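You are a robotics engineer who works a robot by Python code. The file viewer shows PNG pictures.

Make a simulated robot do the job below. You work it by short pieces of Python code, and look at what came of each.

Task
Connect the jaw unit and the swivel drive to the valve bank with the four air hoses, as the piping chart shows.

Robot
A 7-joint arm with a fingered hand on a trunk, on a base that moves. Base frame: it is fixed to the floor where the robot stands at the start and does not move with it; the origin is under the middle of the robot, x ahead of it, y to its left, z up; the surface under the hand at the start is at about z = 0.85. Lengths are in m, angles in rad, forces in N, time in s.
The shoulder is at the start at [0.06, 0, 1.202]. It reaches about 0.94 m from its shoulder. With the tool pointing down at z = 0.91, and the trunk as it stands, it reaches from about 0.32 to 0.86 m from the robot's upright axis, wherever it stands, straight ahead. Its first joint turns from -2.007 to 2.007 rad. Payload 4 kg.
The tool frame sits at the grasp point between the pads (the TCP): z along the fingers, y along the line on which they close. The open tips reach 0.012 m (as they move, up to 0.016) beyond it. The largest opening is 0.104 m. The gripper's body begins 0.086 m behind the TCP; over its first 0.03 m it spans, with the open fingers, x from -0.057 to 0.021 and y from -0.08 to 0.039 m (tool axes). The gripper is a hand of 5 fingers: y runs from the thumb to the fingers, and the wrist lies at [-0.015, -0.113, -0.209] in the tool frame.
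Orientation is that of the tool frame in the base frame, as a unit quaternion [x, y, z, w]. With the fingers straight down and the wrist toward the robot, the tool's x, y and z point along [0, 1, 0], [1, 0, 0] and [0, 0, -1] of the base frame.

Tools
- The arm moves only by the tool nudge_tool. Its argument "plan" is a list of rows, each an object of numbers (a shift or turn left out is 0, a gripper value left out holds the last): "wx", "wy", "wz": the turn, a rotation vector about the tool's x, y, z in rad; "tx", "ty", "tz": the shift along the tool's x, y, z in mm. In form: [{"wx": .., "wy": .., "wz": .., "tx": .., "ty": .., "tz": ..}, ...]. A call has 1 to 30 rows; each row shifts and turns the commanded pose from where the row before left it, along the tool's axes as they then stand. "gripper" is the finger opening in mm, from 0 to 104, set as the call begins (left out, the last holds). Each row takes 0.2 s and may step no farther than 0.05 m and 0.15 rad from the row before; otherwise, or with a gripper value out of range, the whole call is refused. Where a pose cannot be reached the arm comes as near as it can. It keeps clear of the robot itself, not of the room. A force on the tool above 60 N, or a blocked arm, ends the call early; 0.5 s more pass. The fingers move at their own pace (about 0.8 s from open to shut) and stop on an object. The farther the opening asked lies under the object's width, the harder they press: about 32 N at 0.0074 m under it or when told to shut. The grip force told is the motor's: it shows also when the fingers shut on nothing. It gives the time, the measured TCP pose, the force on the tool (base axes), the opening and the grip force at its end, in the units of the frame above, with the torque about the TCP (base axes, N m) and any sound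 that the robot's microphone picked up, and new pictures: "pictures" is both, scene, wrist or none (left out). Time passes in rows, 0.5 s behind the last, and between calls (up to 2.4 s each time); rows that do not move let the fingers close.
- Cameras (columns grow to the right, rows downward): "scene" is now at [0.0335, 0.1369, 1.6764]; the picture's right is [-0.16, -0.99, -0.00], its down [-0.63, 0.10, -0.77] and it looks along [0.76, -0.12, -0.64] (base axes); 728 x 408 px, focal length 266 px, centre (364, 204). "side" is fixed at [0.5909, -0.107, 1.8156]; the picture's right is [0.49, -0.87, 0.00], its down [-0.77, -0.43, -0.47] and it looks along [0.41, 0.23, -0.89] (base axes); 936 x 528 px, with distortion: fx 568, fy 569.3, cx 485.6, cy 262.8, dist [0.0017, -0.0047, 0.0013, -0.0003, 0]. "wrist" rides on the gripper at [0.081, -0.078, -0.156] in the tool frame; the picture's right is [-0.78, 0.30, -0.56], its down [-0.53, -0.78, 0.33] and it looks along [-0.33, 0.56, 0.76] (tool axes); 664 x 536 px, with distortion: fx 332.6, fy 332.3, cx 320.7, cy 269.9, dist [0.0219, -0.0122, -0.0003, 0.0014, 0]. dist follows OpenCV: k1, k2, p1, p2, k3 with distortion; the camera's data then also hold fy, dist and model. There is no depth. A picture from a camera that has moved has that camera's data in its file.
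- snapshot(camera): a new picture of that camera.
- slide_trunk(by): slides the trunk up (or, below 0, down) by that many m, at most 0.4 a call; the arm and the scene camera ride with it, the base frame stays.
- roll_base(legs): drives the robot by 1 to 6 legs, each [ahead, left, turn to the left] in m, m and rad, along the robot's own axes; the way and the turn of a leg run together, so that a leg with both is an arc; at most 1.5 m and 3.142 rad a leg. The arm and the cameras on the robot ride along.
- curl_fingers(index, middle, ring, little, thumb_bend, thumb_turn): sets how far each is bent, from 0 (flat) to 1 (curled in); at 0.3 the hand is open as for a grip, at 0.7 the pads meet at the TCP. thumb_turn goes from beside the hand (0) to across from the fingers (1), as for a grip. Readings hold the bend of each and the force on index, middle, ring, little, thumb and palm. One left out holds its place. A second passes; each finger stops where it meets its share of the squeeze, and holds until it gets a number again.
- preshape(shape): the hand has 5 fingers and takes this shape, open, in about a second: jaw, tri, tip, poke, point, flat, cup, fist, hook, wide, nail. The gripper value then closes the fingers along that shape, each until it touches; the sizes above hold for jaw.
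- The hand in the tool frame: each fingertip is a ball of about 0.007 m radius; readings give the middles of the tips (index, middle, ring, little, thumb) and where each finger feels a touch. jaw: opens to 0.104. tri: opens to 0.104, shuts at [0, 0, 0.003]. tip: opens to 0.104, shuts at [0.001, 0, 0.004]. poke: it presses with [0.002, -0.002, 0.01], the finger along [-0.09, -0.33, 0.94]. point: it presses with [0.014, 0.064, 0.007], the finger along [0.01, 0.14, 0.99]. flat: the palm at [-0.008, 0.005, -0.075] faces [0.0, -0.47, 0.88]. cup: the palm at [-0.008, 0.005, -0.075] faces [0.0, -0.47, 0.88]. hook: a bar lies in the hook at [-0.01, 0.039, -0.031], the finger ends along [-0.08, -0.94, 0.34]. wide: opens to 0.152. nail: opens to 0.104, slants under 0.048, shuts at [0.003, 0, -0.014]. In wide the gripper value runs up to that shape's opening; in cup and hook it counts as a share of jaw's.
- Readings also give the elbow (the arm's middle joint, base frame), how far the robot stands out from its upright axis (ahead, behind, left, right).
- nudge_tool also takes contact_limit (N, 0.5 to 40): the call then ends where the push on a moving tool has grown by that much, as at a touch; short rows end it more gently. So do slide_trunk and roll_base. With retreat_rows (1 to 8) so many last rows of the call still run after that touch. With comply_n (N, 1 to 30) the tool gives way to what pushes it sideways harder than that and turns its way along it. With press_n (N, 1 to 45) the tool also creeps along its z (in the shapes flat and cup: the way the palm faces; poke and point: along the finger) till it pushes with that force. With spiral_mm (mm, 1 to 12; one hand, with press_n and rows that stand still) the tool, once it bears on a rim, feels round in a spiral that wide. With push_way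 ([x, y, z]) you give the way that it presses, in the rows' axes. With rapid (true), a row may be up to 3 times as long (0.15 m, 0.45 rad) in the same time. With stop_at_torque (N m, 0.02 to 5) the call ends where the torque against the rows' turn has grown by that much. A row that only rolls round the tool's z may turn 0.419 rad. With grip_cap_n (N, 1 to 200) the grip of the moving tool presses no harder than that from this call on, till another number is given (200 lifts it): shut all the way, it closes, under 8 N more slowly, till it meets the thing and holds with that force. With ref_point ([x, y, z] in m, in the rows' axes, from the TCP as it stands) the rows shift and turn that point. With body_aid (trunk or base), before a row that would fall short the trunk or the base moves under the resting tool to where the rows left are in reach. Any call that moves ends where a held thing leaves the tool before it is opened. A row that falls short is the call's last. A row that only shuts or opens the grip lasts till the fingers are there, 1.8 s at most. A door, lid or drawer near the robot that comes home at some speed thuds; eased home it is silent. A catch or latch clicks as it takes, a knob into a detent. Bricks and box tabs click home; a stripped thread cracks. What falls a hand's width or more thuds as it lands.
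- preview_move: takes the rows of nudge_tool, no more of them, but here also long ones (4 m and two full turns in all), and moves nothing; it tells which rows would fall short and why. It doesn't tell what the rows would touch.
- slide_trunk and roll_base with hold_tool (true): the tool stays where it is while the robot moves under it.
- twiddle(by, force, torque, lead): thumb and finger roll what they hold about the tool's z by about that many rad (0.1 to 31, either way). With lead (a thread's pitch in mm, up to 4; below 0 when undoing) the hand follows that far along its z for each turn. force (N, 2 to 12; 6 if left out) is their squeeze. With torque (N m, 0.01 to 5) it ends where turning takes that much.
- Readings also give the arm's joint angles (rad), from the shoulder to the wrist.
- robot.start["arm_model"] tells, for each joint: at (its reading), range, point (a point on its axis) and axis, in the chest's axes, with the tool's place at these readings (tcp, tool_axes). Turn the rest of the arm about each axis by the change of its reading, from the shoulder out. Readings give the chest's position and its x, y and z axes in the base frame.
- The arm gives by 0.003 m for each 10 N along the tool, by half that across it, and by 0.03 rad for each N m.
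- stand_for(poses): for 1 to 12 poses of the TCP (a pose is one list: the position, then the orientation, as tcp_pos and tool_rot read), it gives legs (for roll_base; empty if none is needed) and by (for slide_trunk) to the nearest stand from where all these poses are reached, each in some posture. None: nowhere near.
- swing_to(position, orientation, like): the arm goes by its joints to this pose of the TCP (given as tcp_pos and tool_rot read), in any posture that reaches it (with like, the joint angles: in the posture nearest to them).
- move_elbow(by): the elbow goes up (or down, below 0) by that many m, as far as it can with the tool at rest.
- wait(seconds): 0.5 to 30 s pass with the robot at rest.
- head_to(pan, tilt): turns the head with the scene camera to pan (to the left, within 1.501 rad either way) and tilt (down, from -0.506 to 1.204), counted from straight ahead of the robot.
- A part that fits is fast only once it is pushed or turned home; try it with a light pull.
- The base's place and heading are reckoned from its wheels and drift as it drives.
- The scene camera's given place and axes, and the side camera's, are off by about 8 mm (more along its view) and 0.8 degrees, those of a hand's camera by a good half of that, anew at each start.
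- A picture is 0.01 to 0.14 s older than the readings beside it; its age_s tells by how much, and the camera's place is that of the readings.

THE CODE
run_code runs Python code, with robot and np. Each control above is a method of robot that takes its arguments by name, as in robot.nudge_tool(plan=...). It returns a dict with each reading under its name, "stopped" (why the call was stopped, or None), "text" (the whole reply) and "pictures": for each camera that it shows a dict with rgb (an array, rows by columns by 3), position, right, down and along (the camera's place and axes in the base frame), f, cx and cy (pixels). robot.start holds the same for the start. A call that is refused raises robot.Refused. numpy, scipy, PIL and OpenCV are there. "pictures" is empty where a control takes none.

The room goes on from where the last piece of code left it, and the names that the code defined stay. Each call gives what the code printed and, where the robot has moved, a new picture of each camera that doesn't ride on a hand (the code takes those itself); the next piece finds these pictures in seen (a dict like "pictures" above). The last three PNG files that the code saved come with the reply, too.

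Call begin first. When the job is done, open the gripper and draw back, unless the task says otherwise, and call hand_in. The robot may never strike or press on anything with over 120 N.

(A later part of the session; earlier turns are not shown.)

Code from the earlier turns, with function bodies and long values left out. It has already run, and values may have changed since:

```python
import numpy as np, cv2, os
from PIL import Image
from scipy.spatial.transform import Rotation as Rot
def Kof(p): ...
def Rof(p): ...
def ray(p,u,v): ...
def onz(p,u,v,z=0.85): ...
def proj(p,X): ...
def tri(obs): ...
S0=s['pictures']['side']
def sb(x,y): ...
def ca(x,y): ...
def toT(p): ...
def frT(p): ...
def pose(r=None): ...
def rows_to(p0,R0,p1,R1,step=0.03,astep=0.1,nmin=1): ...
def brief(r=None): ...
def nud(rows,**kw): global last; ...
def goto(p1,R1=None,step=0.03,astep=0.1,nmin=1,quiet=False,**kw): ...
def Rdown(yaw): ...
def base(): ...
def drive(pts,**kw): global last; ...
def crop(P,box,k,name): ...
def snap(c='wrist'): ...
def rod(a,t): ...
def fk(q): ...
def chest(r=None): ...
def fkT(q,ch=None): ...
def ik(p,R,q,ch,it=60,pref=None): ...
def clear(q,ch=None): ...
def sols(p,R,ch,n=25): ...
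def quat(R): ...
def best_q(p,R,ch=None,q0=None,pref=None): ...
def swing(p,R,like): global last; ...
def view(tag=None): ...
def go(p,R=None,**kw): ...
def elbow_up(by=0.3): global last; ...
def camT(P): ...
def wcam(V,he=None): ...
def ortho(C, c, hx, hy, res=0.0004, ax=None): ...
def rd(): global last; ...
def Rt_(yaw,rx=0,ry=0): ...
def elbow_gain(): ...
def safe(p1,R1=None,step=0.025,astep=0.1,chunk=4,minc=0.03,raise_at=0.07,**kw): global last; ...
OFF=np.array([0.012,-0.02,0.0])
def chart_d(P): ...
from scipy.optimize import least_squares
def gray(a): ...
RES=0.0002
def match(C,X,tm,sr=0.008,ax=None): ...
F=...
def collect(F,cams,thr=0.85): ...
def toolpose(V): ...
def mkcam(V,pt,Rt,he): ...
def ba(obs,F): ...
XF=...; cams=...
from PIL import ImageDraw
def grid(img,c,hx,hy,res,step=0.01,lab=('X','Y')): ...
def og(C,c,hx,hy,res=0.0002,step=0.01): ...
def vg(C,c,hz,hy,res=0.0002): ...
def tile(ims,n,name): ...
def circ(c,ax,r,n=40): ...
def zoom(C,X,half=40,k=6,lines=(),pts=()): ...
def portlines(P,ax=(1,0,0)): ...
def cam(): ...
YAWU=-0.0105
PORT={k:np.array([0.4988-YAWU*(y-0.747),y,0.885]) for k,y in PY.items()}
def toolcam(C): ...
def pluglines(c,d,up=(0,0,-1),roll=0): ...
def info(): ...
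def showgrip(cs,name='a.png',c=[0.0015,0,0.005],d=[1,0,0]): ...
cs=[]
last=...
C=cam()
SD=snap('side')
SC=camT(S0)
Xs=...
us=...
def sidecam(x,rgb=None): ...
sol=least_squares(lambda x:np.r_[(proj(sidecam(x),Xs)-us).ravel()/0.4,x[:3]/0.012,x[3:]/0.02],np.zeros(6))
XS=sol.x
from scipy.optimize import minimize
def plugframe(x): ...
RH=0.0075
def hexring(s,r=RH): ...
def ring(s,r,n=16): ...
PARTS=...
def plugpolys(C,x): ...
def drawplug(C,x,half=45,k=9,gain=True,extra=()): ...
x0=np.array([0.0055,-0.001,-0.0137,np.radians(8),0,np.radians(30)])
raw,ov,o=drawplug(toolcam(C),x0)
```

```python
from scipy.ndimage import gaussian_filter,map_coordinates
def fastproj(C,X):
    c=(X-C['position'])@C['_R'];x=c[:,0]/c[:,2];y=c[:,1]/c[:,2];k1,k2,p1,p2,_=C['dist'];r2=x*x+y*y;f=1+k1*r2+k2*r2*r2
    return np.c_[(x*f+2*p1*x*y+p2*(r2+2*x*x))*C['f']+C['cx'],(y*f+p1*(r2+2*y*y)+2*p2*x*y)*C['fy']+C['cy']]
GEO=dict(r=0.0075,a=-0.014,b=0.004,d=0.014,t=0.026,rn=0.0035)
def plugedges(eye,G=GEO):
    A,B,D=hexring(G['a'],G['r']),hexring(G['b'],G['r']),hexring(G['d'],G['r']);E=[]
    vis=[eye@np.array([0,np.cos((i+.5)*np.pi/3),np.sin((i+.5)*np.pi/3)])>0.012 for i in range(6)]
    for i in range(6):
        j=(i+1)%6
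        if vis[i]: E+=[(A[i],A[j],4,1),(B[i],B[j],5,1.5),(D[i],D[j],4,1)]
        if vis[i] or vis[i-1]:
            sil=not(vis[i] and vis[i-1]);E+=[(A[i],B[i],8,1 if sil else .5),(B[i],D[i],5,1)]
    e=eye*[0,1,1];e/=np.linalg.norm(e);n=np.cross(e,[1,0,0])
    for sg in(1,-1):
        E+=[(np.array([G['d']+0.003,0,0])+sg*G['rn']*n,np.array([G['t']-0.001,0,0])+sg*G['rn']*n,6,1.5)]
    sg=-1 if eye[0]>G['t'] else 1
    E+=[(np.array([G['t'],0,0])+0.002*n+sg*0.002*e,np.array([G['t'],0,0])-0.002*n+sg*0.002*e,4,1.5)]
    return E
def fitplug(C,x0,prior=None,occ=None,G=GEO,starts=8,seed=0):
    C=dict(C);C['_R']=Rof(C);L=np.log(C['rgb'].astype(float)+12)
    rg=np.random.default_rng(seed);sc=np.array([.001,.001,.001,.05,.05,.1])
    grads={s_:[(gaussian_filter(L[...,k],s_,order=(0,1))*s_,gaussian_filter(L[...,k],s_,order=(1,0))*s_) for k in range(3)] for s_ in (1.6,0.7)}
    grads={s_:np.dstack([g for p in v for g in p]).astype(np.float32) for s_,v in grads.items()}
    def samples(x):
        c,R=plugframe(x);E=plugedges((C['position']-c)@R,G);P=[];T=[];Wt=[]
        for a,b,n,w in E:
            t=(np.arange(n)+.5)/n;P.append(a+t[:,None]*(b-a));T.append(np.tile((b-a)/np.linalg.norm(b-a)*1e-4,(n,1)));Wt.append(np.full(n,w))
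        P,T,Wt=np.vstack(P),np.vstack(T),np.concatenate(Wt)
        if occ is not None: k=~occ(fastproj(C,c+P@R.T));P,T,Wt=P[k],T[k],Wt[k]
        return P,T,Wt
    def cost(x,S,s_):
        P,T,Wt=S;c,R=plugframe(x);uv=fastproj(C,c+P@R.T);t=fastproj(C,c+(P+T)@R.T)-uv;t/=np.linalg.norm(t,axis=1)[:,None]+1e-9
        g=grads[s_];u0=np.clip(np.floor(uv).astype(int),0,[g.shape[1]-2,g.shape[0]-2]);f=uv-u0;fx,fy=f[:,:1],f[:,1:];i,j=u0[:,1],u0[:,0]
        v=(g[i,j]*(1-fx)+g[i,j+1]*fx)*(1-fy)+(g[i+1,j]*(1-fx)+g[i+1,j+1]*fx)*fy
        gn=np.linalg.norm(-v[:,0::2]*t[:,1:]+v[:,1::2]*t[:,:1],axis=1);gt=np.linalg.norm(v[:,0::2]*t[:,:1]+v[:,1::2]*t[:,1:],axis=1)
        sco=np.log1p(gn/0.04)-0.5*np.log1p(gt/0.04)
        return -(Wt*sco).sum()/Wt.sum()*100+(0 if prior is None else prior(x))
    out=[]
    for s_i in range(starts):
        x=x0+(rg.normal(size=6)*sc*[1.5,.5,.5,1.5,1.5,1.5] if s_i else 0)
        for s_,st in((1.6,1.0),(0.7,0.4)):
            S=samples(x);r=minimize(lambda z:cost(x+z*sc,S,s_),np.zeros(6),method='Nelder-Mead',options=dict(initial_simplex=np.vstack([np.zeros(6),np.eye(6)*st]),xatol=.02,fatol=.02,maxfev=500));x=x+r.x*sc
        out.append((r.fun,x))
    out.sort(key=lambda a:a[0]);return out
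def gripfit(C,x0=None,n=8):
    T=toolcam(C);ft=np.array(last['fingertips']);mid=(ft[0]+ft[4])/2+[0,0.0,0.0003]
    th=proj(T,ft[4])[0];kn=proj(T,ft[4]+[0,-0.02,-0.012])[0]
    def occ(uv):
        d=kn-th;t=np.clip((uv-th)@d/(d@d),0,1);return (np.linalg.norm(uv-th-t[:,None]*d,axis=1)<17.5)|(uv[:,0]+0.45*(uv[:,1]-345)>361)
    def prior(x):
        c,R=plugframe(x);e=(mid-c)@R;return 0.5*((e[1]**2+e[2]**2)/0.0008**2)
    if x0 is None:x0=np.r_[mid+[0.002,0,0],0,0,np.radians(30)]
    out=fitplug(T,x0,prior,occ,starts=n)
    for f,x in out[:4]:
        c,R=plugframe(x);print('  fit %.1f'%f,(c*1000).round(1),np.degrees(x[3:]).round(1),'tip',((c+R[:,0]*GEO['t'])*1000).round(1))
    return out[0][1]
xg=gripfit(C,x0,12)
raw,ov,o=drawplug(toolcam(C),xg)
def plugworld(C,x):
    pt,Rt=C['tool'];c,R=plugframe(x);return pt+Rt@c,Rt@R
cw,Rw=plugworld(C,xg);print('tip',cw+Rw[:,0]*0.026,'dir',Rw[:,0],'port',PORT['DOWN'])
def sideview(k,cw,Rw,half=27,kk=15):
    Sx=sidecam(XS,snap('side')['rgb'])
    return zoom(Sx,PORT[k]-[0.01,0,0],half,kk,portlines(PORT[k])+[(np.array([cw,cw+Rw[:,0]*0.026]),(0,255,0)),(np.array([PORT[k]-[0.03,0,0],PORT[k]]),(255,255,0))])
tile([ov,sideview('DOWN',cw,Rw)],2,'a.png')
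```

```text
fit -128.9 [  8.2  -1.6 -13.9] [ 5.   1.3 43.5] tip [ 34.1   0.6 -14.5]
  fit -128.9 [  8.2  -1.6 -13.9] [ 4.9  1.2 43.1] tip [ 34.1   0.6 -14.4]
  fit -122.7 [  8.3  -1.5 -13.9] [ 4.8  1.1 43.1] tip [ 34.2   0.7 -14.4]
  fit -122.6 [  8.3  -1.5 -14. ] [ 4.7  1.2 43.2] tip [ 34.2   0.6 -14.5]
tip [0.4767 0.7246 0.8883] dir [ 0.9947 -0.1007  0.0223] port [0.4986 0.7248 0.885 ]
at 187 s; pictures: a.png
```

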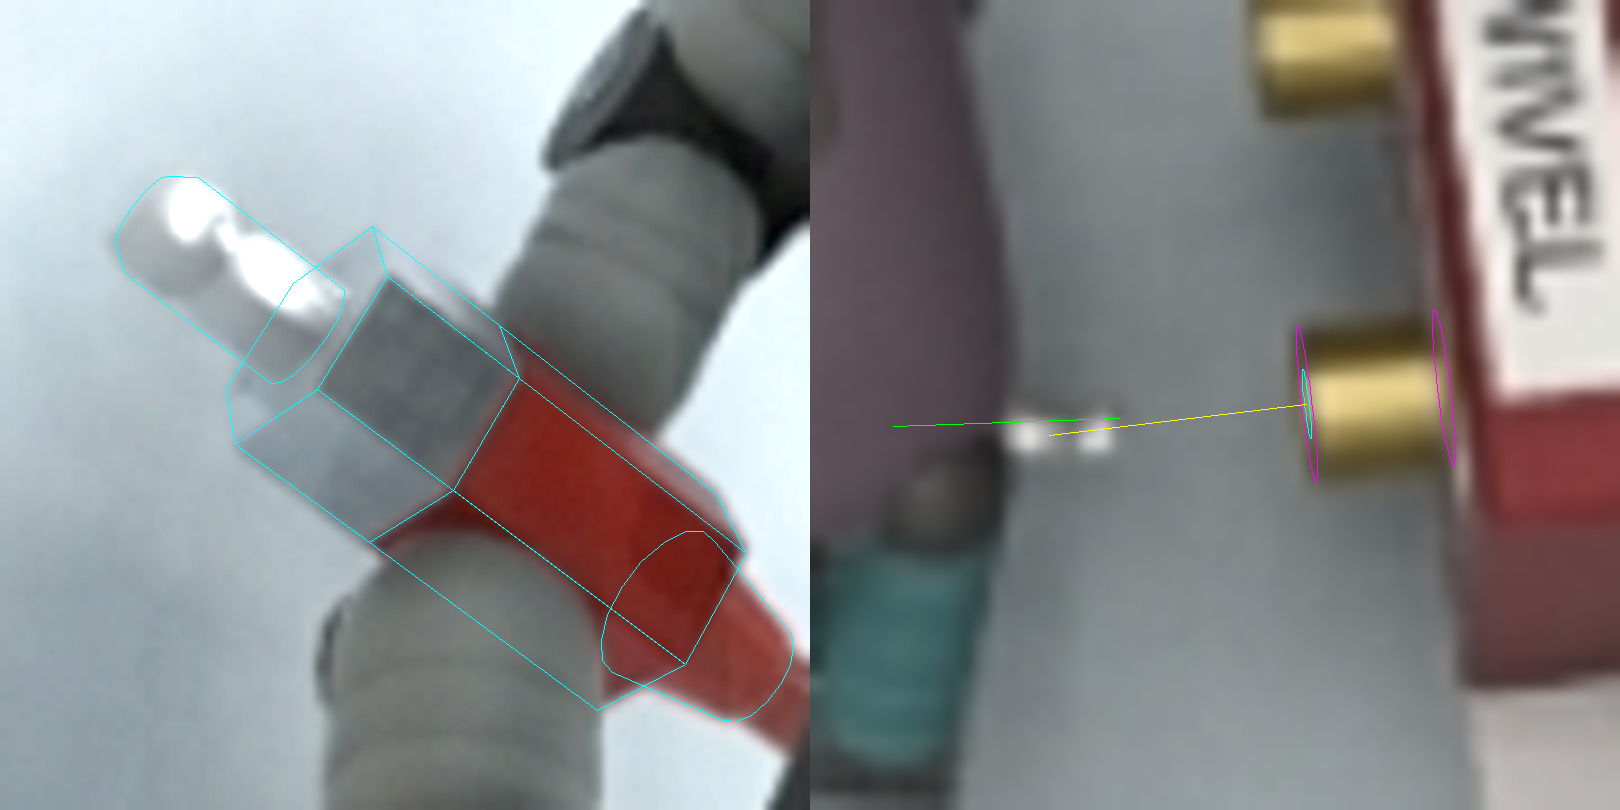

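```python
FM={k:XF[k].copy() for k in ('swL','swR','vL','vR','d1','d2')}
TMS={k:ortho(cams[F[k][1]],FM[k],F[k][2],F[k][2],RES) for k in FM}
DO=np.zeros(3);DYAW=0.0     # map -> current odometry: p_odo = Rz(DYAW)(p_map-CEN)+CEN+DO
CEN=np.array([0.53,1.0,0])
def m2o(p): return (np.array(p)-CEN)@rod([0,0,1],DYAW).T+CEN+DO
def locate(C,sr=0.005,thr=0.85,verbose=True):
    d={}
    for k in FM:
        uv,v,Xm=match(C,m2o(FM[k]),TMS[k],sr)
        if uv is not None and v>thr:d[k]=(Xm-m2o(FM[k]),v)
    if verbose:print('  locate',{k:((a*1000).round(1)[:2].tolist(),round(v,2)) for k,(a,v) in d.items()})
    return d
def paxis(): return rod([0,0,1],DYAW+YAWU)@np.array([1.,0,0])
def measure(k,x0=None,n=4,side=True,name='a.png'):
    global C,xg,ERR
    C=cam();xg=gripfit(C,xg if x0 is None else x0,n)
    d=locate(C);P=m2o(PORT[k])
    near=[a for kk,(a,v) in d.items() if abs(FM[kk][1]-PORT[k][1])<0.09]
    if near:P=P+np.mean(near,0)
    cw,Rw=plugworld(C,xg);tip=cw+Rw[:,0]*GEO['t'];ax=paxis();Ra=np.array([ax,np.cross([0,0,1],ax),[0,0,1]]).T
    ERR=(tip-P)@Ra;dd=Rw[:,0]@Ra
    print('  tip-port mm',(ERR*1000).round(1),'yaw,pitch deg',np.degrees(dd[1:]).round(1))
    pt,Rt=C['tool'];tl=lambda L:(L-pt)@Rt
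    raw,ov,o=drawplug(toolcam(C),xg,half=54,k=7,extra=[(tl(L),c_) for L,c_ in portlines(P,ax)]+[(tl(np.array([P-0.03*ax,P])),(255,255,0))])
    ims=[ov]
    if side:
        Pm=PORT[k];ims.append(sideview(k,Pm+(cw-P),Rw,27,14))
    tile(ims,2,name);C['P']=P
    return ERR,dd
def align(gap=0.004,bias=(0,0,0),rot=1.0,**kw):
    # put the tip gap in front of the port, from the last measurement
    pt,Rt=C['tool'];c,R=plugframe(xg);d=Rt@R[:,0];ax=paxis()
    w=np.cross(d,ax)*rot;R1=Rot.from_rotvec(w).as_matrix()@Rt
    p1=C['P']-gap*ax+np.array(bias)-R1@(c+R[:,0]*GEO['t'])
    p0,R0=pose();nud(rows_to(pt,Rt,p1,R1,0.008,0.05),**kw);brief()
measure('DOWN')
align(0.005,bias=(0,0.0004,0.0008));measure('DOWN')
```

```text
fit -125.2 [  7.7  -1.5 -13.5] [ 1.7  1.2 43.9] tip [ 33.7  -0.7 -14.1]
  fit -124.3 [  7.8  -1.6 -13.7] [ 1.8  1.2 43.8] tip [ 33.8  -0.8 -14.3]
  fit -123.9 [  7.7  -1.5 -13.5] [ 1.7  1.1 44. ] tip [ 33.7  -0.7 -14. ]
  fit -123.8 [  7.5  -1.3 -13.2] [ 1.7  1.1 43.9] tip [ 33.5  -0.5 -13.7]
  locate {'swL': ([-1.1, -0.8], 0.94), 'swR': ([-1.0, -0.7], 0.98)}
  tip-port mm [-21.3   1.6   3. ] yaw,pitch deg [-1.9  1.2]
t 188.3 p [0.461  0.7229 0.8699] x [ 0.999  0.025 -0.023] z [-0.023 -0.003 -1.   ] F [-0.1 -0.1 -0.8] w 0.0077 g 21.7 stop None
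   q [0.288, 1.527, 0.115, 1.613, 1.332, -0.759, -0.084] elb [0.436 0.797 1.428] ff [19.4, 0.0, 0.1, 0.1, 19.2, 0.1]
   ! touch: [[0.004, 0.0057, -0.0143], -, -, -, [0.0036, -0.008, -0.0138]]
   ! joints allow a turn about the tool's z of: [4.712, -6.283]
  fit -121.0 [  8.   -1.7 -13.9] [ 1.8  1.3 43.9] tip [ 33.9  -0.9 -14.5]
  fit -120.9 [  7.8  -1.6 -13.7] [ 1.8  1.2 43.8] tip [ 33.8  -0.8 -14.3]
  fit -120.9 [  7.8  -1.6 -13.7] [ 1.8  1.3 43.8] tip [ 33.8  -0.8 -14.3]
  fit -75.2 [  3.7  -2.7 -13.3] [ 5.5 -0.4 53.7] tip [ 29.5  -0.2 -13.1]
  locate {'swL': ([-0.0, 0.6], 0.91), 'swR': ([0.1, 1.3], 0.97)}
  tip-port mm [-4.1  0.3 -0.4] yaw,pitch deg [0.2 0. ]
at 189 s; pictures: scene, side, a.png
```

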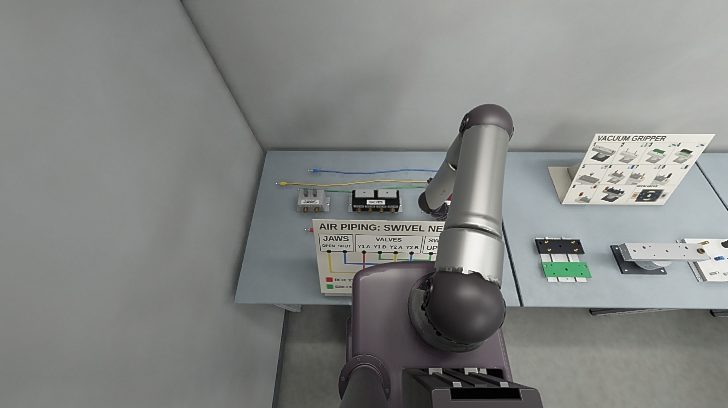

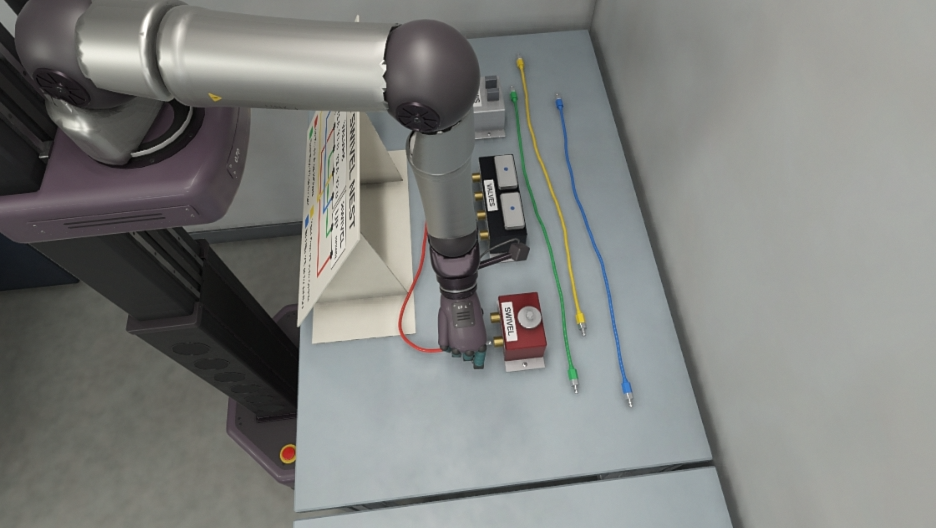

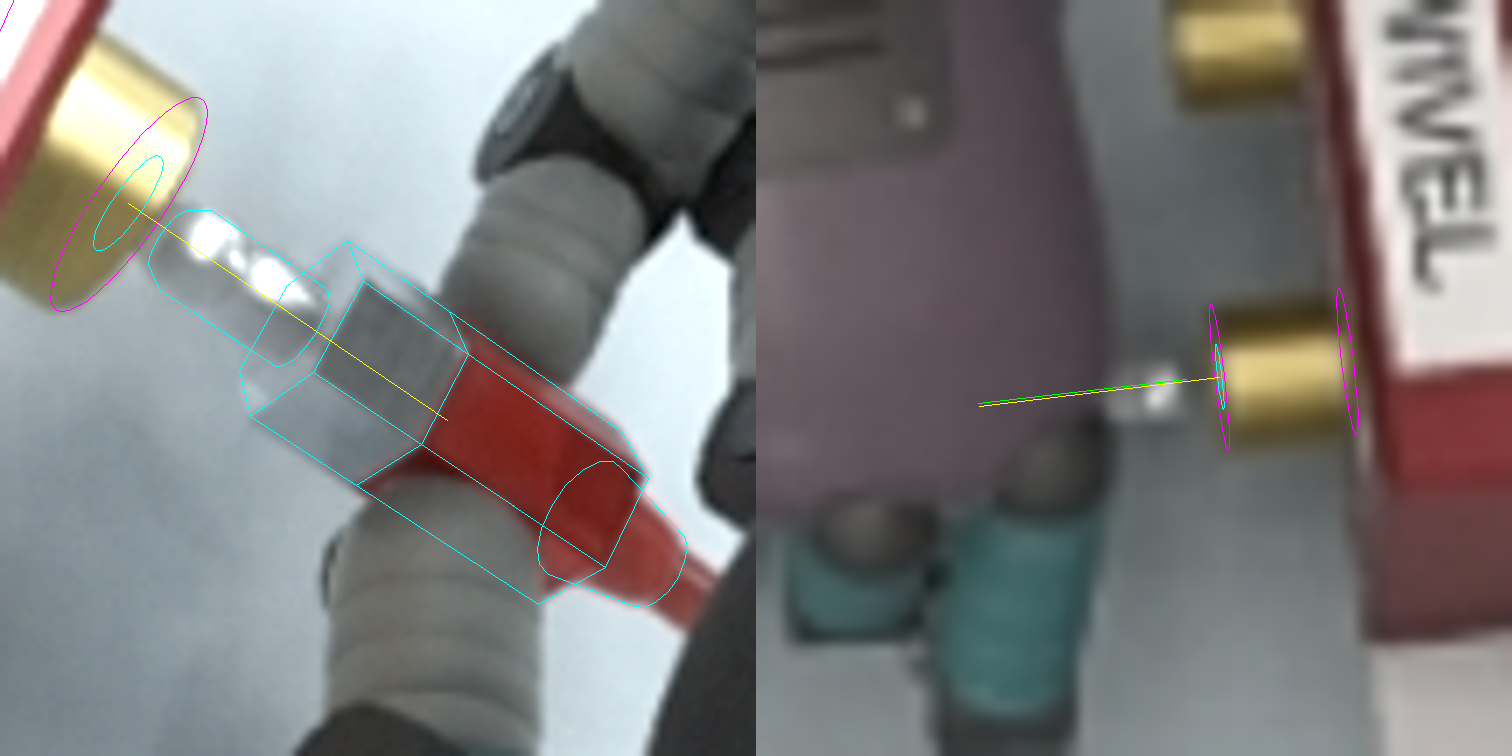

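```python
def push(mm,lim,stepmm=1.0,**kw):
    p,R=pose();d=R.T@paxis()*np.sign(mm)*stepmm
    nud([dict(tx=float(d[0]),ty=float(d[1]),tz=float(d[2]))]*int(round(abs(mm)/stepmm)),contact_limit=lim,**kw);brief()
def shift(v,**kw):
    p,R=pose();d=R.T@np.array(v,float);nud([dict(tx=float(d[0]),ty=float(d[1]),tz=float(d[2]))],**kw)
shift([0,0,0.8])
push(12,6);measure('DOWN')
```

```text
t 193.2 p [0.4689 0.723  0.8714] x [ 1.     0.022 -0.021] z [-0.02  -0.004 -1.   ] F [ 0.7  0.8 -0.1] w 0.0077 g 22.6 stop stopped in row 12: the force on the tool changed by as much as was asked; the commanded pose now lies on the row's line, as far along as the tool got
   q [0.29, 1.524, 0.122, 1.592, 1.358, -0.759, -0.119] elb [0.433 0.797 1.431] ff [19.6, 0.0, 0.1, 0.1, 19.0, 0.0]
   ! touch: [[0.004, 0.0057, -0.0145], -, -, -, [0.0044, -0.0079, -0.0138]]
   ! joints allow a turn about the tool's z of: [4.712, -6.283]
   ! stopped in row 12: the force on the tool changed by as much as was asked; the commanded pose now lies on the row's line, as far along as the tool got
  fit -112.8 [  7.7  -1.6 -14. ] [ 1.1  2.9 44. ] tip [ 33.7  -1.1 -15.3]
  fit -112.7 [  8.   -1.8 -14.4] [ 0.9  3.1 43.9] tip [ 33.9  -1.4 -15.8]
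  fit -109.9 [  8.3  -2.  -14.4] [-1.4  3.6 44.8] tip [ 34.2  -2.6 -16. ]
  fit -109.0 [  7.9  -1.7 -14.2] [-1.   2.5 43.7] tip [ 33.8  -2.1 -15.3]
  locate {'swL': ([-0.2, 0.2], 0.92), 'swR': ([-0.1, 0.3], 0.96)}
  tip-port mm [5.2 0.7 1.4] yaw,pitch deg [0.9 1.6]
at 194 s; pictures: scene, side, a.png
```

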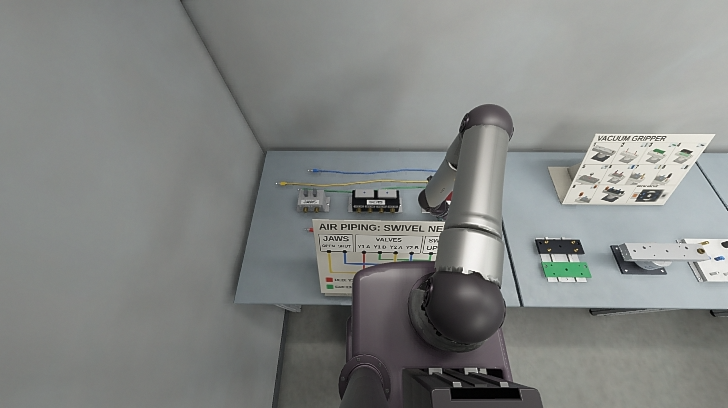

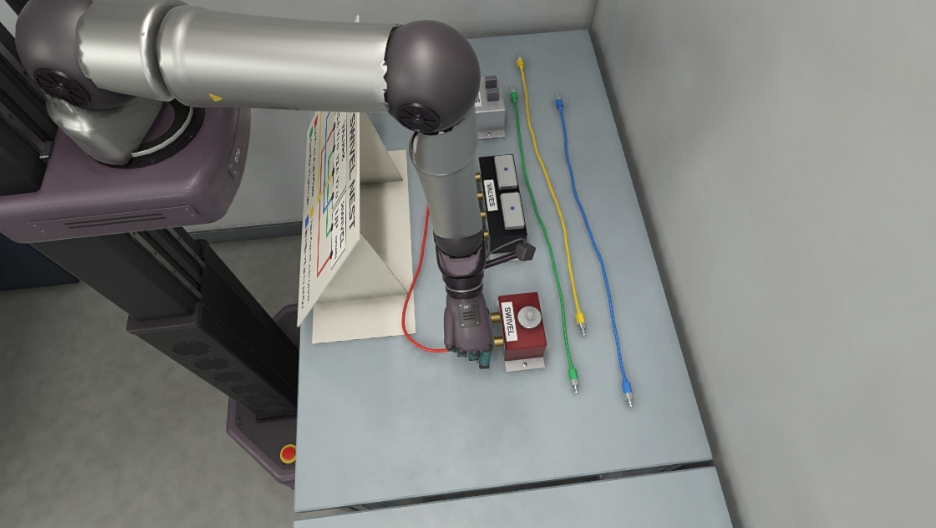

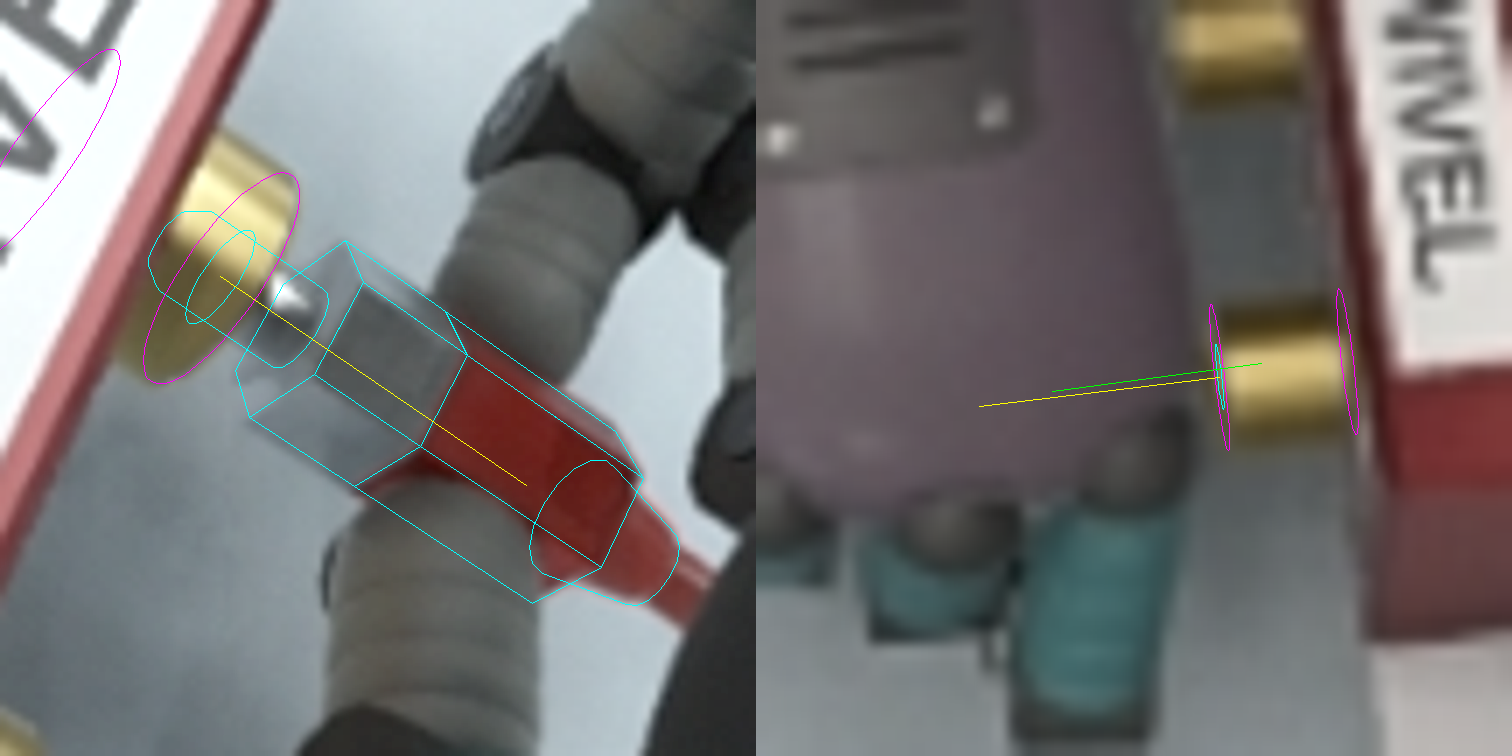

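```python
push(10,18);measure('DOWN')
```

```text
t 195.9 p [0.4734 0.7218 0.8703] x [ 0.999  0.02  -0.027] z [-0.027 -0.    -1.   ] F [-10.8  -1.1   2.5] w 0.0077 g 21.6 stop None
   q [0.291, 1.529, 0.126, 1.569, 1.381, -0.761, -0.147] elb [0.435 0.8   1.426] ff [19.6, 0.0, 0.1, 0.0, 19.1, 0.0]
   ! touch: [[0.0042, 0.0068, -0.0157], -, -, -, [0.0008, -0.0082, -0.014]]
   ! joints allow a turn about the tool's z of: [4.712, -6.283]
  fit -109.5 [  4.6  -0.8 -14.1] [-3.4  5.5 44. ] tip [ 30.4  -2.3 -16.6]
  fit -102.8 [  4.4  -1.1 -14.1] [-6.3  4.3 43.3] tip [ 30.2  -4.  -16. ]
  fit -97.7 [  4.9  -0.4 -14.5] [ 0.8  6.  45.3] tip [ 30.7  -0.1 -17.2]
  fit -97.5 [  4.7  -0.3 -14.3] [ 1.1  5.8 45.9] tip [ 30.6   0.2 -16.9]
  locate {'swL': ([-0.1, -0.3], 0.92), 'swR': ([0.1, -0.2], 0.95)}
  tip-port mm [5.1 0.3 1.2] yaw,pitch deg [5.1 4.1]
at 196 s; pictures: scene, side, a.png
```

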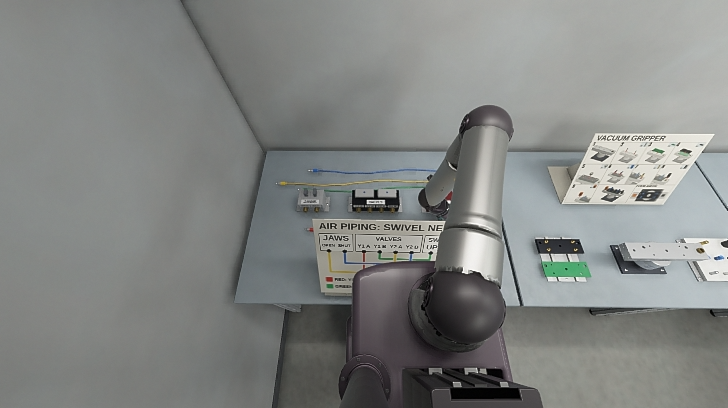

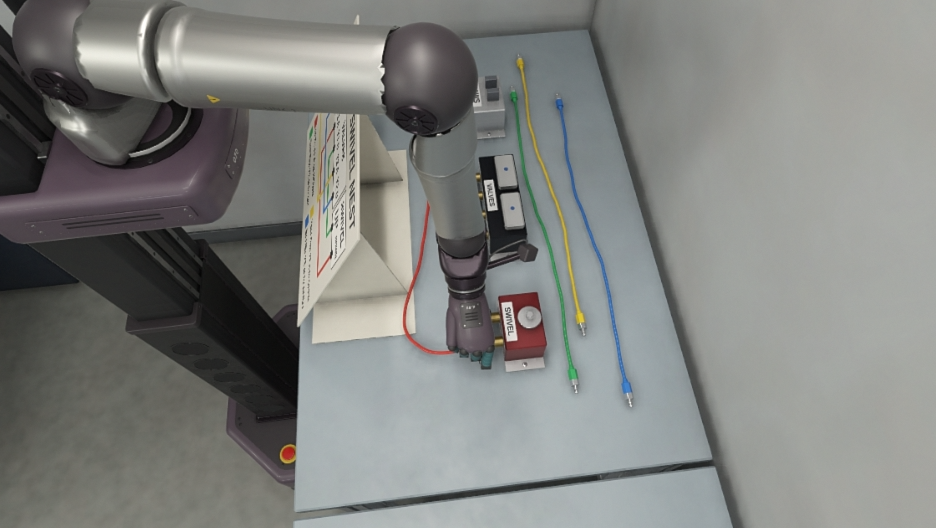

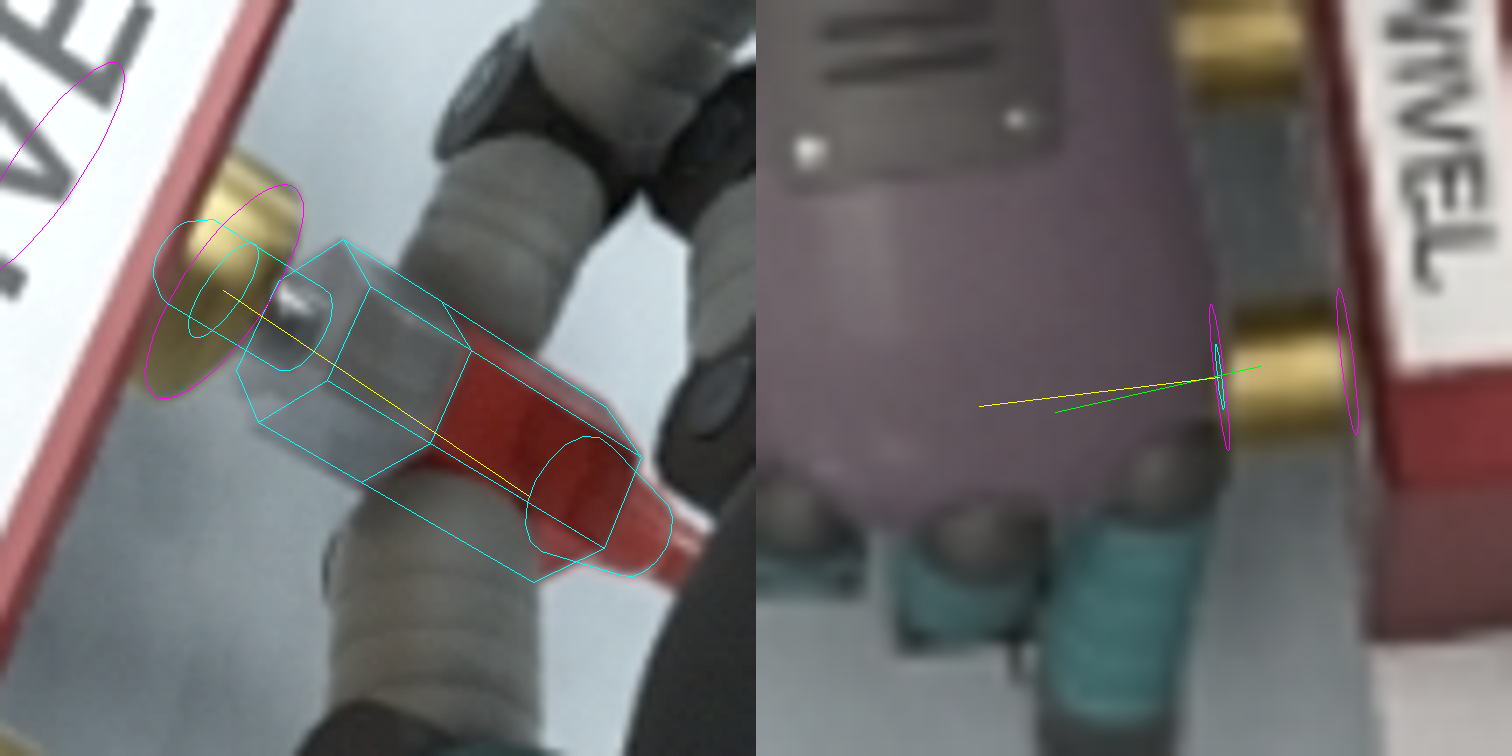

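```python
nud([{}]*3,gripper=0,grip_cap_n=32);brief();info()
shift([0,1.8,1.5]);brief()
push(6,8);info();measure('DOWN')
```

```text
t 197.1 p [0.4729 0.7213 0.8703] x [ 0.999  0.022 -0.027] z [-0.027 -0.001 -1.   ] F [-11.3  -1.2   1. ] w 0.0072 g 32.2 stop None
   q [0.29, 1.529, 0.126, 1.569, 1.379, -0.759, -0.147] elb [0.435 0.8   1.426] ff [28.4, 0.1, 0.0, 0.0, 27.7, 0.0]
   ! mean force: [-7.96, 8.28, 0.7]
   ! touch: [[0.0028, 0.0059, -0.0152], -, -, -, [0.0007, -0.0082, -0.0147]]
   ! joints allow a turn about the tool's z of: [4.712, -6.283]
   tips [[0.0026, 0.0093, -0.0134], [-0.0089, -0.0031, -0.0589], [0.0007, -0.0121, -0.0158]] touch [[0.0028, 0.0059, -0.0152], None, None, None, [0.0007, -0.0082, -0.0147]]
t 197.6 p [0.4727 0.7226 0.8704] x [ 0.999  0.02  -0.027] z [-0.027 -0.    -1.   ] F [-9.9 -2.7  0.4] w 0.0069 g 32.1 stop None
   q [0.29, 1.529, 0.127, 1.571, 1.382, -0.763, -0.148] elb [0.435 0.799 1.426] ff [29.1, 0.0, 0.0, 0.0, 26.8, 0.0]
   ! touch: [[0.0044, 0.0069, -0.014], -, -, -, [0.002, -0.0091, -0.0151]]
   ! joints allow a turn about the tool's z of: [4.712, -6.283]
t 199.1 p [0.4753 0.723  0.87  ] x [ 0.999  0.018 -0.027] z [-0.027 -0.    -1.   ] F [-15.4  -2.2  -0.1] w 0.0068 g 32.1 stop None
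   q [0.288, 1.531, 0.131, 1.56, 1.395, -0.764, -0.162] elb [0.435 0.799 1.426] ff [28.8, 0.0, 0.1, 0.0, 25.9, 0.1]
   ! touch: [[0.0035, 0.0072, -0.0145], -, -, -, [0.0012, -0.0069, -0.0146]]
   ! joints allow a turn about the tool's z of: [4.712, -6.283]
   tips [[0.0026, 0.0093, -0.0134], [-0.0089, -0.0031, -0.0589], [0.0015, -0.0124, -0.0157]] touch [[0.0035, 0.0072, -0.0145], None, None, None, [0.0012, -0.0069, -0.0146]]
  fit -103.6 [  4.1  -0.6 -13.9] [-1.1  3.9 43.2] tip [ 30.   -1.1 -15.7]
  fit -103.5 [  4.   -0.4 -13.7] [-1.2  4.  42.4] tip [ 29.9  -1.  -15.5]
  fit -97.6 [  4.5  -1.1 -14.1] [ 1.5  6.4 51.9] tip [ 30.3  -0.4 -17. ]
  fit -92.9 [ -1.8  -2.1 -14.2] [ 3.4  2.1 53.8] tip [ 24.1  -0.6 -15.2]
  locate {'swL': ([-0.2, -0.4], 0.92), 'swR': ([0.0, -0.0], 0.94)}
  tip-port mm [7.3 0.3 0.1] yaw,pitch deg [2.8 2.4]
at 200 s; pictures: scene, side, a.png
```

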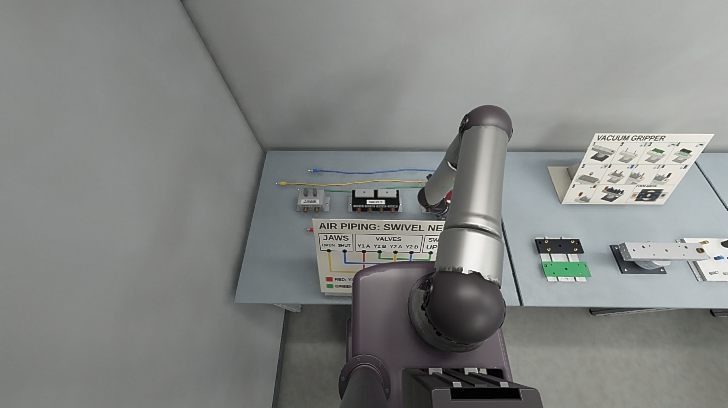

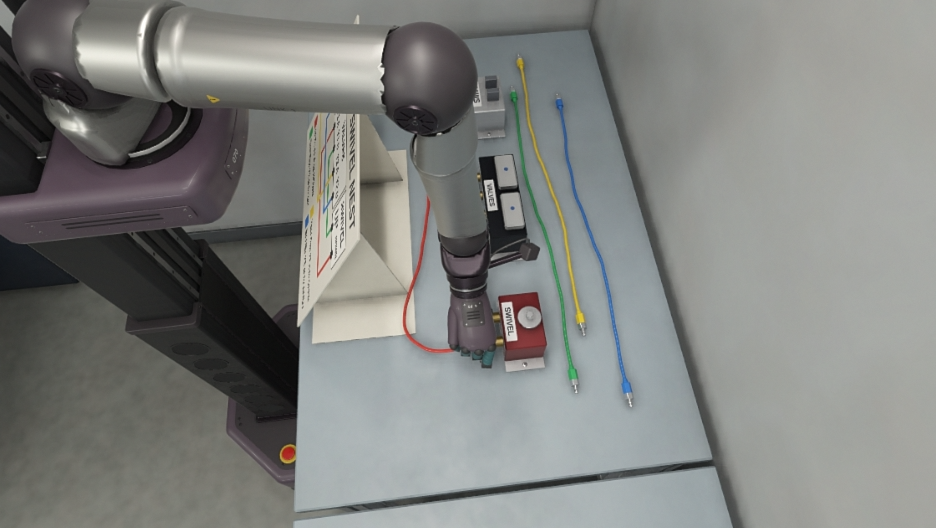

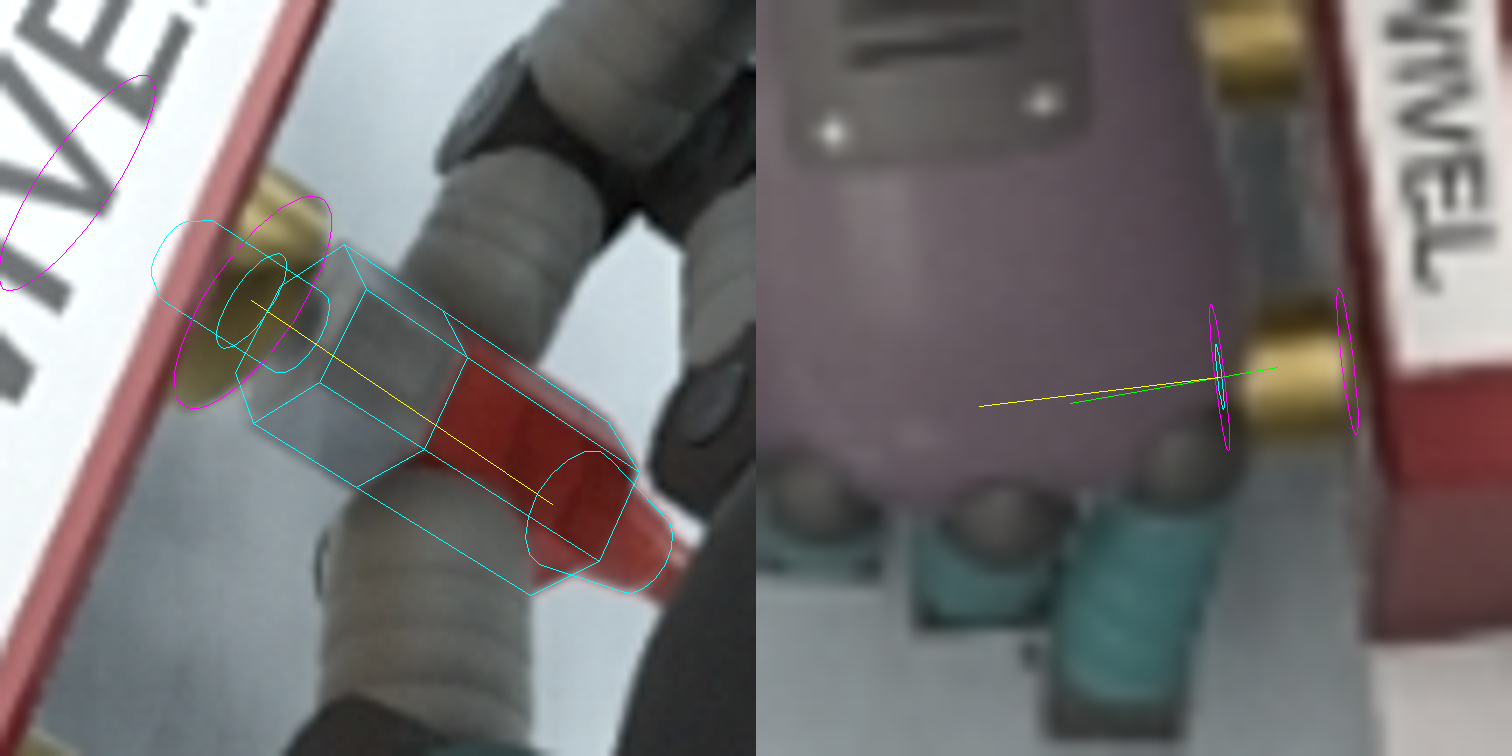

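```python
push(7,10);info();measure('DOWN');print(last['text'])
```

```text
t 201.4 p [0.481  0.7232 0.8709] x [ 1.     0.015 -0.024] z [-0.024 -0.001 -1.   ] F [-18.5  -3.1   1.4] w 0.0066 g 32.1 stop None
   q [0.288, 1.532, 0.136, 1.541, 1.414, -0.768, -0.187] elb [0.434 0.798 1.424] ff [28.9, 0.1, 0.1, 0.1, 27.2, 0.1]
   ! touch: [[0.0034, 0.0072, -0.0142], -, -, -, [-0.0008, -0.0067, -0.015]]
   ! joints allow a turn about the tool's z of: [4.712, -6.283]
   ! heard: snap
   tips [[0.0026, 0.0093, -0.0134], [-0.0089, -0.0031, -0.0589], [0.0002, -0.0115, -0.016]] touch [[0.0034, 0.0072, -0.0142], None, None, None, [-0.0008, -0.0067, -0.015]]
  fit -94.3 [  2.8  -1.  -14.7] [ 0.1  7.2 53.8] tip [ 28.6  -0.9 -18. ]
  fit -94.1 [  2.8  -0.8 -14.5] [-0.4  7.6 53.8] tip [ 28.6  -1.  -18. ]
  fit -93.3 [  2.8  -0.9 -14.4] [-0.7  6.4 46.1] tip [ 28.6  -1.3 -17.3]
  fit -80.8 [  6.6  -1.  -13.8] [ 2.9 -8.5 56. ] tip [ 32.2   0.3 -10. ]
  locate {'swL': ([-0.6, -1.0], 0.93), 'swR': ([-0.5, -1.3], 0.93)}
  tip-port mm [12.2  1.4  3.4] yaw,pitch deg [1.4 5.8]
t: 201.9
tcp_pos: [0.868, 0.0359, 0.8708]
tool_rot: [0.894, -0.447, -0.011, -0.005]
ft_force: [-13.5, 12.3, 1.4]
mean force: [-13.37, 13.23, 1.85]
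wrist_torque: [-0.17, -0.19, -0.11]
gripper_width: 0.0066
grasp_force: 32.3
shape: nail
bend: [0.74, 1.0, 1.0, 1.0, 0.5, 1.0]
finger forces: [29.2, 0.0, 0.1, 0.1, 27.2, 0.0]
fingertips: [[0.0026, 0.0093, -0.0134], [-0.0089, -0.0031, -0.0589], [-0.025, -0.0043, -0.0652], [-0.037, -0.006, -0.07], [0.0002, -0.0115, -0.016]]
touch: [[0.0021, 0.0073, -0.0142], -, -, -, [0.0, -0.0071, -0.0151]]
joint angles: [0.288, 1.534, 0.136, 1.539, 1.415, -0.768, -0.187]
elbow: [0.9006, 0.1178, 1.4245]
trunk travel left (down, up): [-0.992, -0.002]
robot x, y, heading: [0.7516, 0.4958, -0.941]
stands out: [0.476, 0.276, 0.276, 0.276]
chest position: [0.7479, 0.4975, 1.413]
chest axes: [[0.5898, -0.8076, 0.0004], [0.8076, 0.5898, 0.0002], [-0.0004, 0.0002, 1.0]]
head pan, tilt: [-0.002, 1.1]
at 202 s; pictures: scene, side, a.png
```

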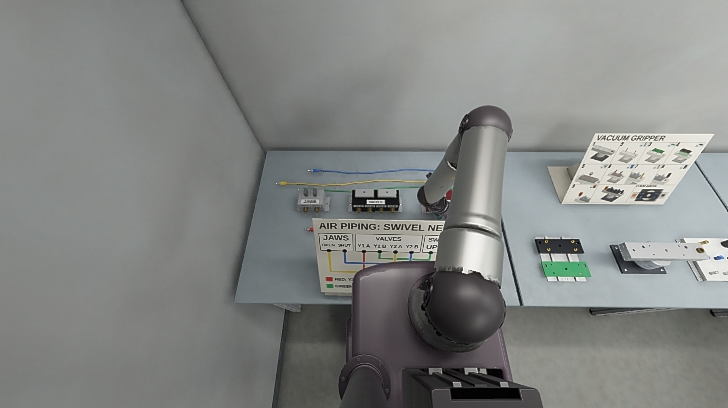

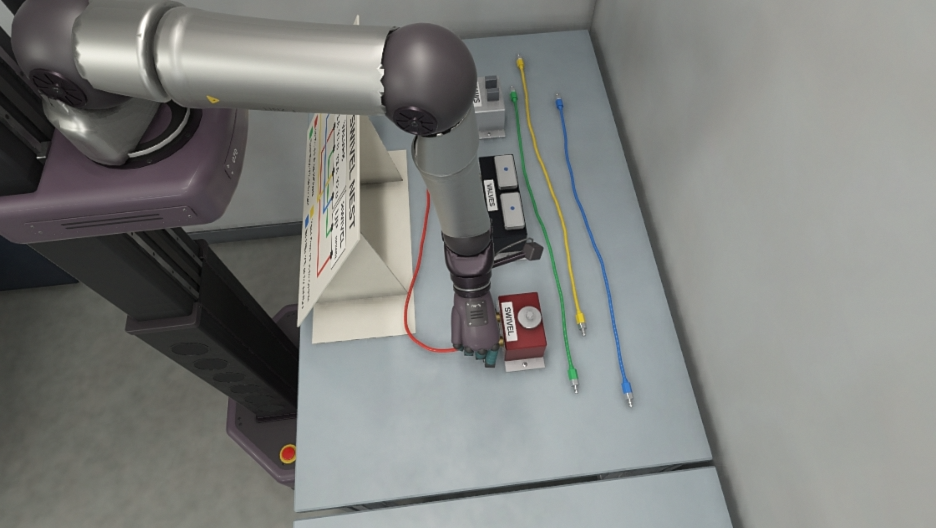

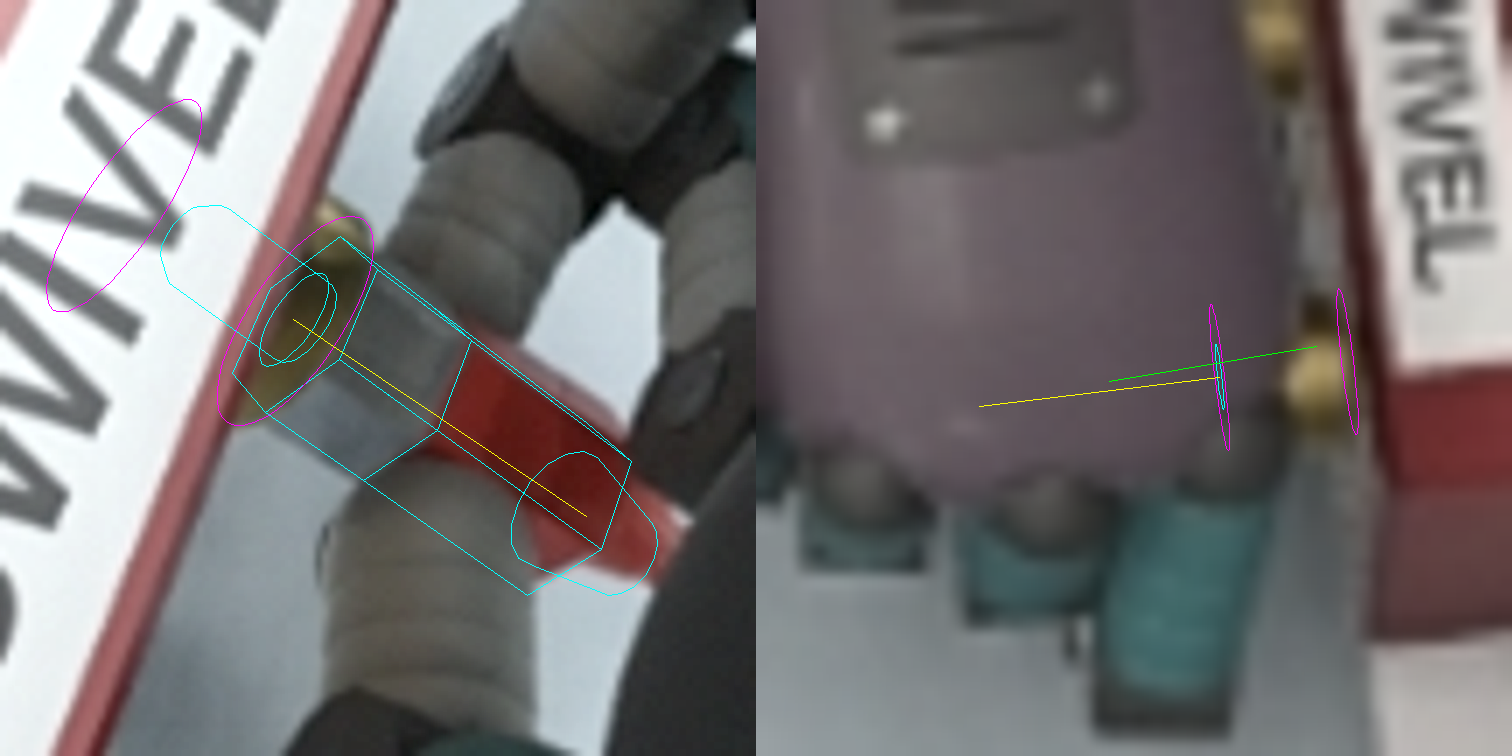

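```python
def axforce(): return float(toT(last.get('mean force') or last['ft_force'])@paxis())
def pulltest(f=6):
    for i in range(10):
        rd();a=axforce();print('   ax %.1f'%a,pose()[0])
        if a>f-1.5:break
        shift(-paxis()*float(np.clip((f-a)*0.4,1,6)))
        if last['stopped']:print(last['stopped']);break
pulltest();measure('DOWN',side=False)
```

```text
ax -18.6 [0.4812 0.7233 0.8708]
   ax -11.6 [0.4804 0.7234 0.8709]
   ax -1.7 [0.4785 0.7245 0.8705]
   ax 3.7 [0.4783 0.7238 0.8709]
   ax 5.7 [0.4781 0.7236 0.8712]
  fit -110.9 [  5.6  -0.9 -15.2] [ 0.6  2.4 41.7] tip [ 31.6  -0.6 -16.3]
  fit -110.8 [  5.8  -1.1 -15.5] [ 0.6  2.4 41.8] tip [ 31.8  -0.8 -16.6]
  fit -106.6 [ -6.9  -1.4 -12.2] [-0.2 18.3 51.9] tip [ 17.8  -1.4 -20.4]
  fit -96.6 [ -3.6  -1.4 -14.6] [ 3.3  7.8 52.3] tip [ 22.1   0.1 -18.1]
  locate {'swL': ([-0.0, -0.3], 0.92), 'swR': ([0.1, -0.0], 0.93)}
  tip-port mm [11.8  1.1  1.4] yaw,pitch deg [1.3 1.1]
at 207 s; pictures: scene, side, a.png
```

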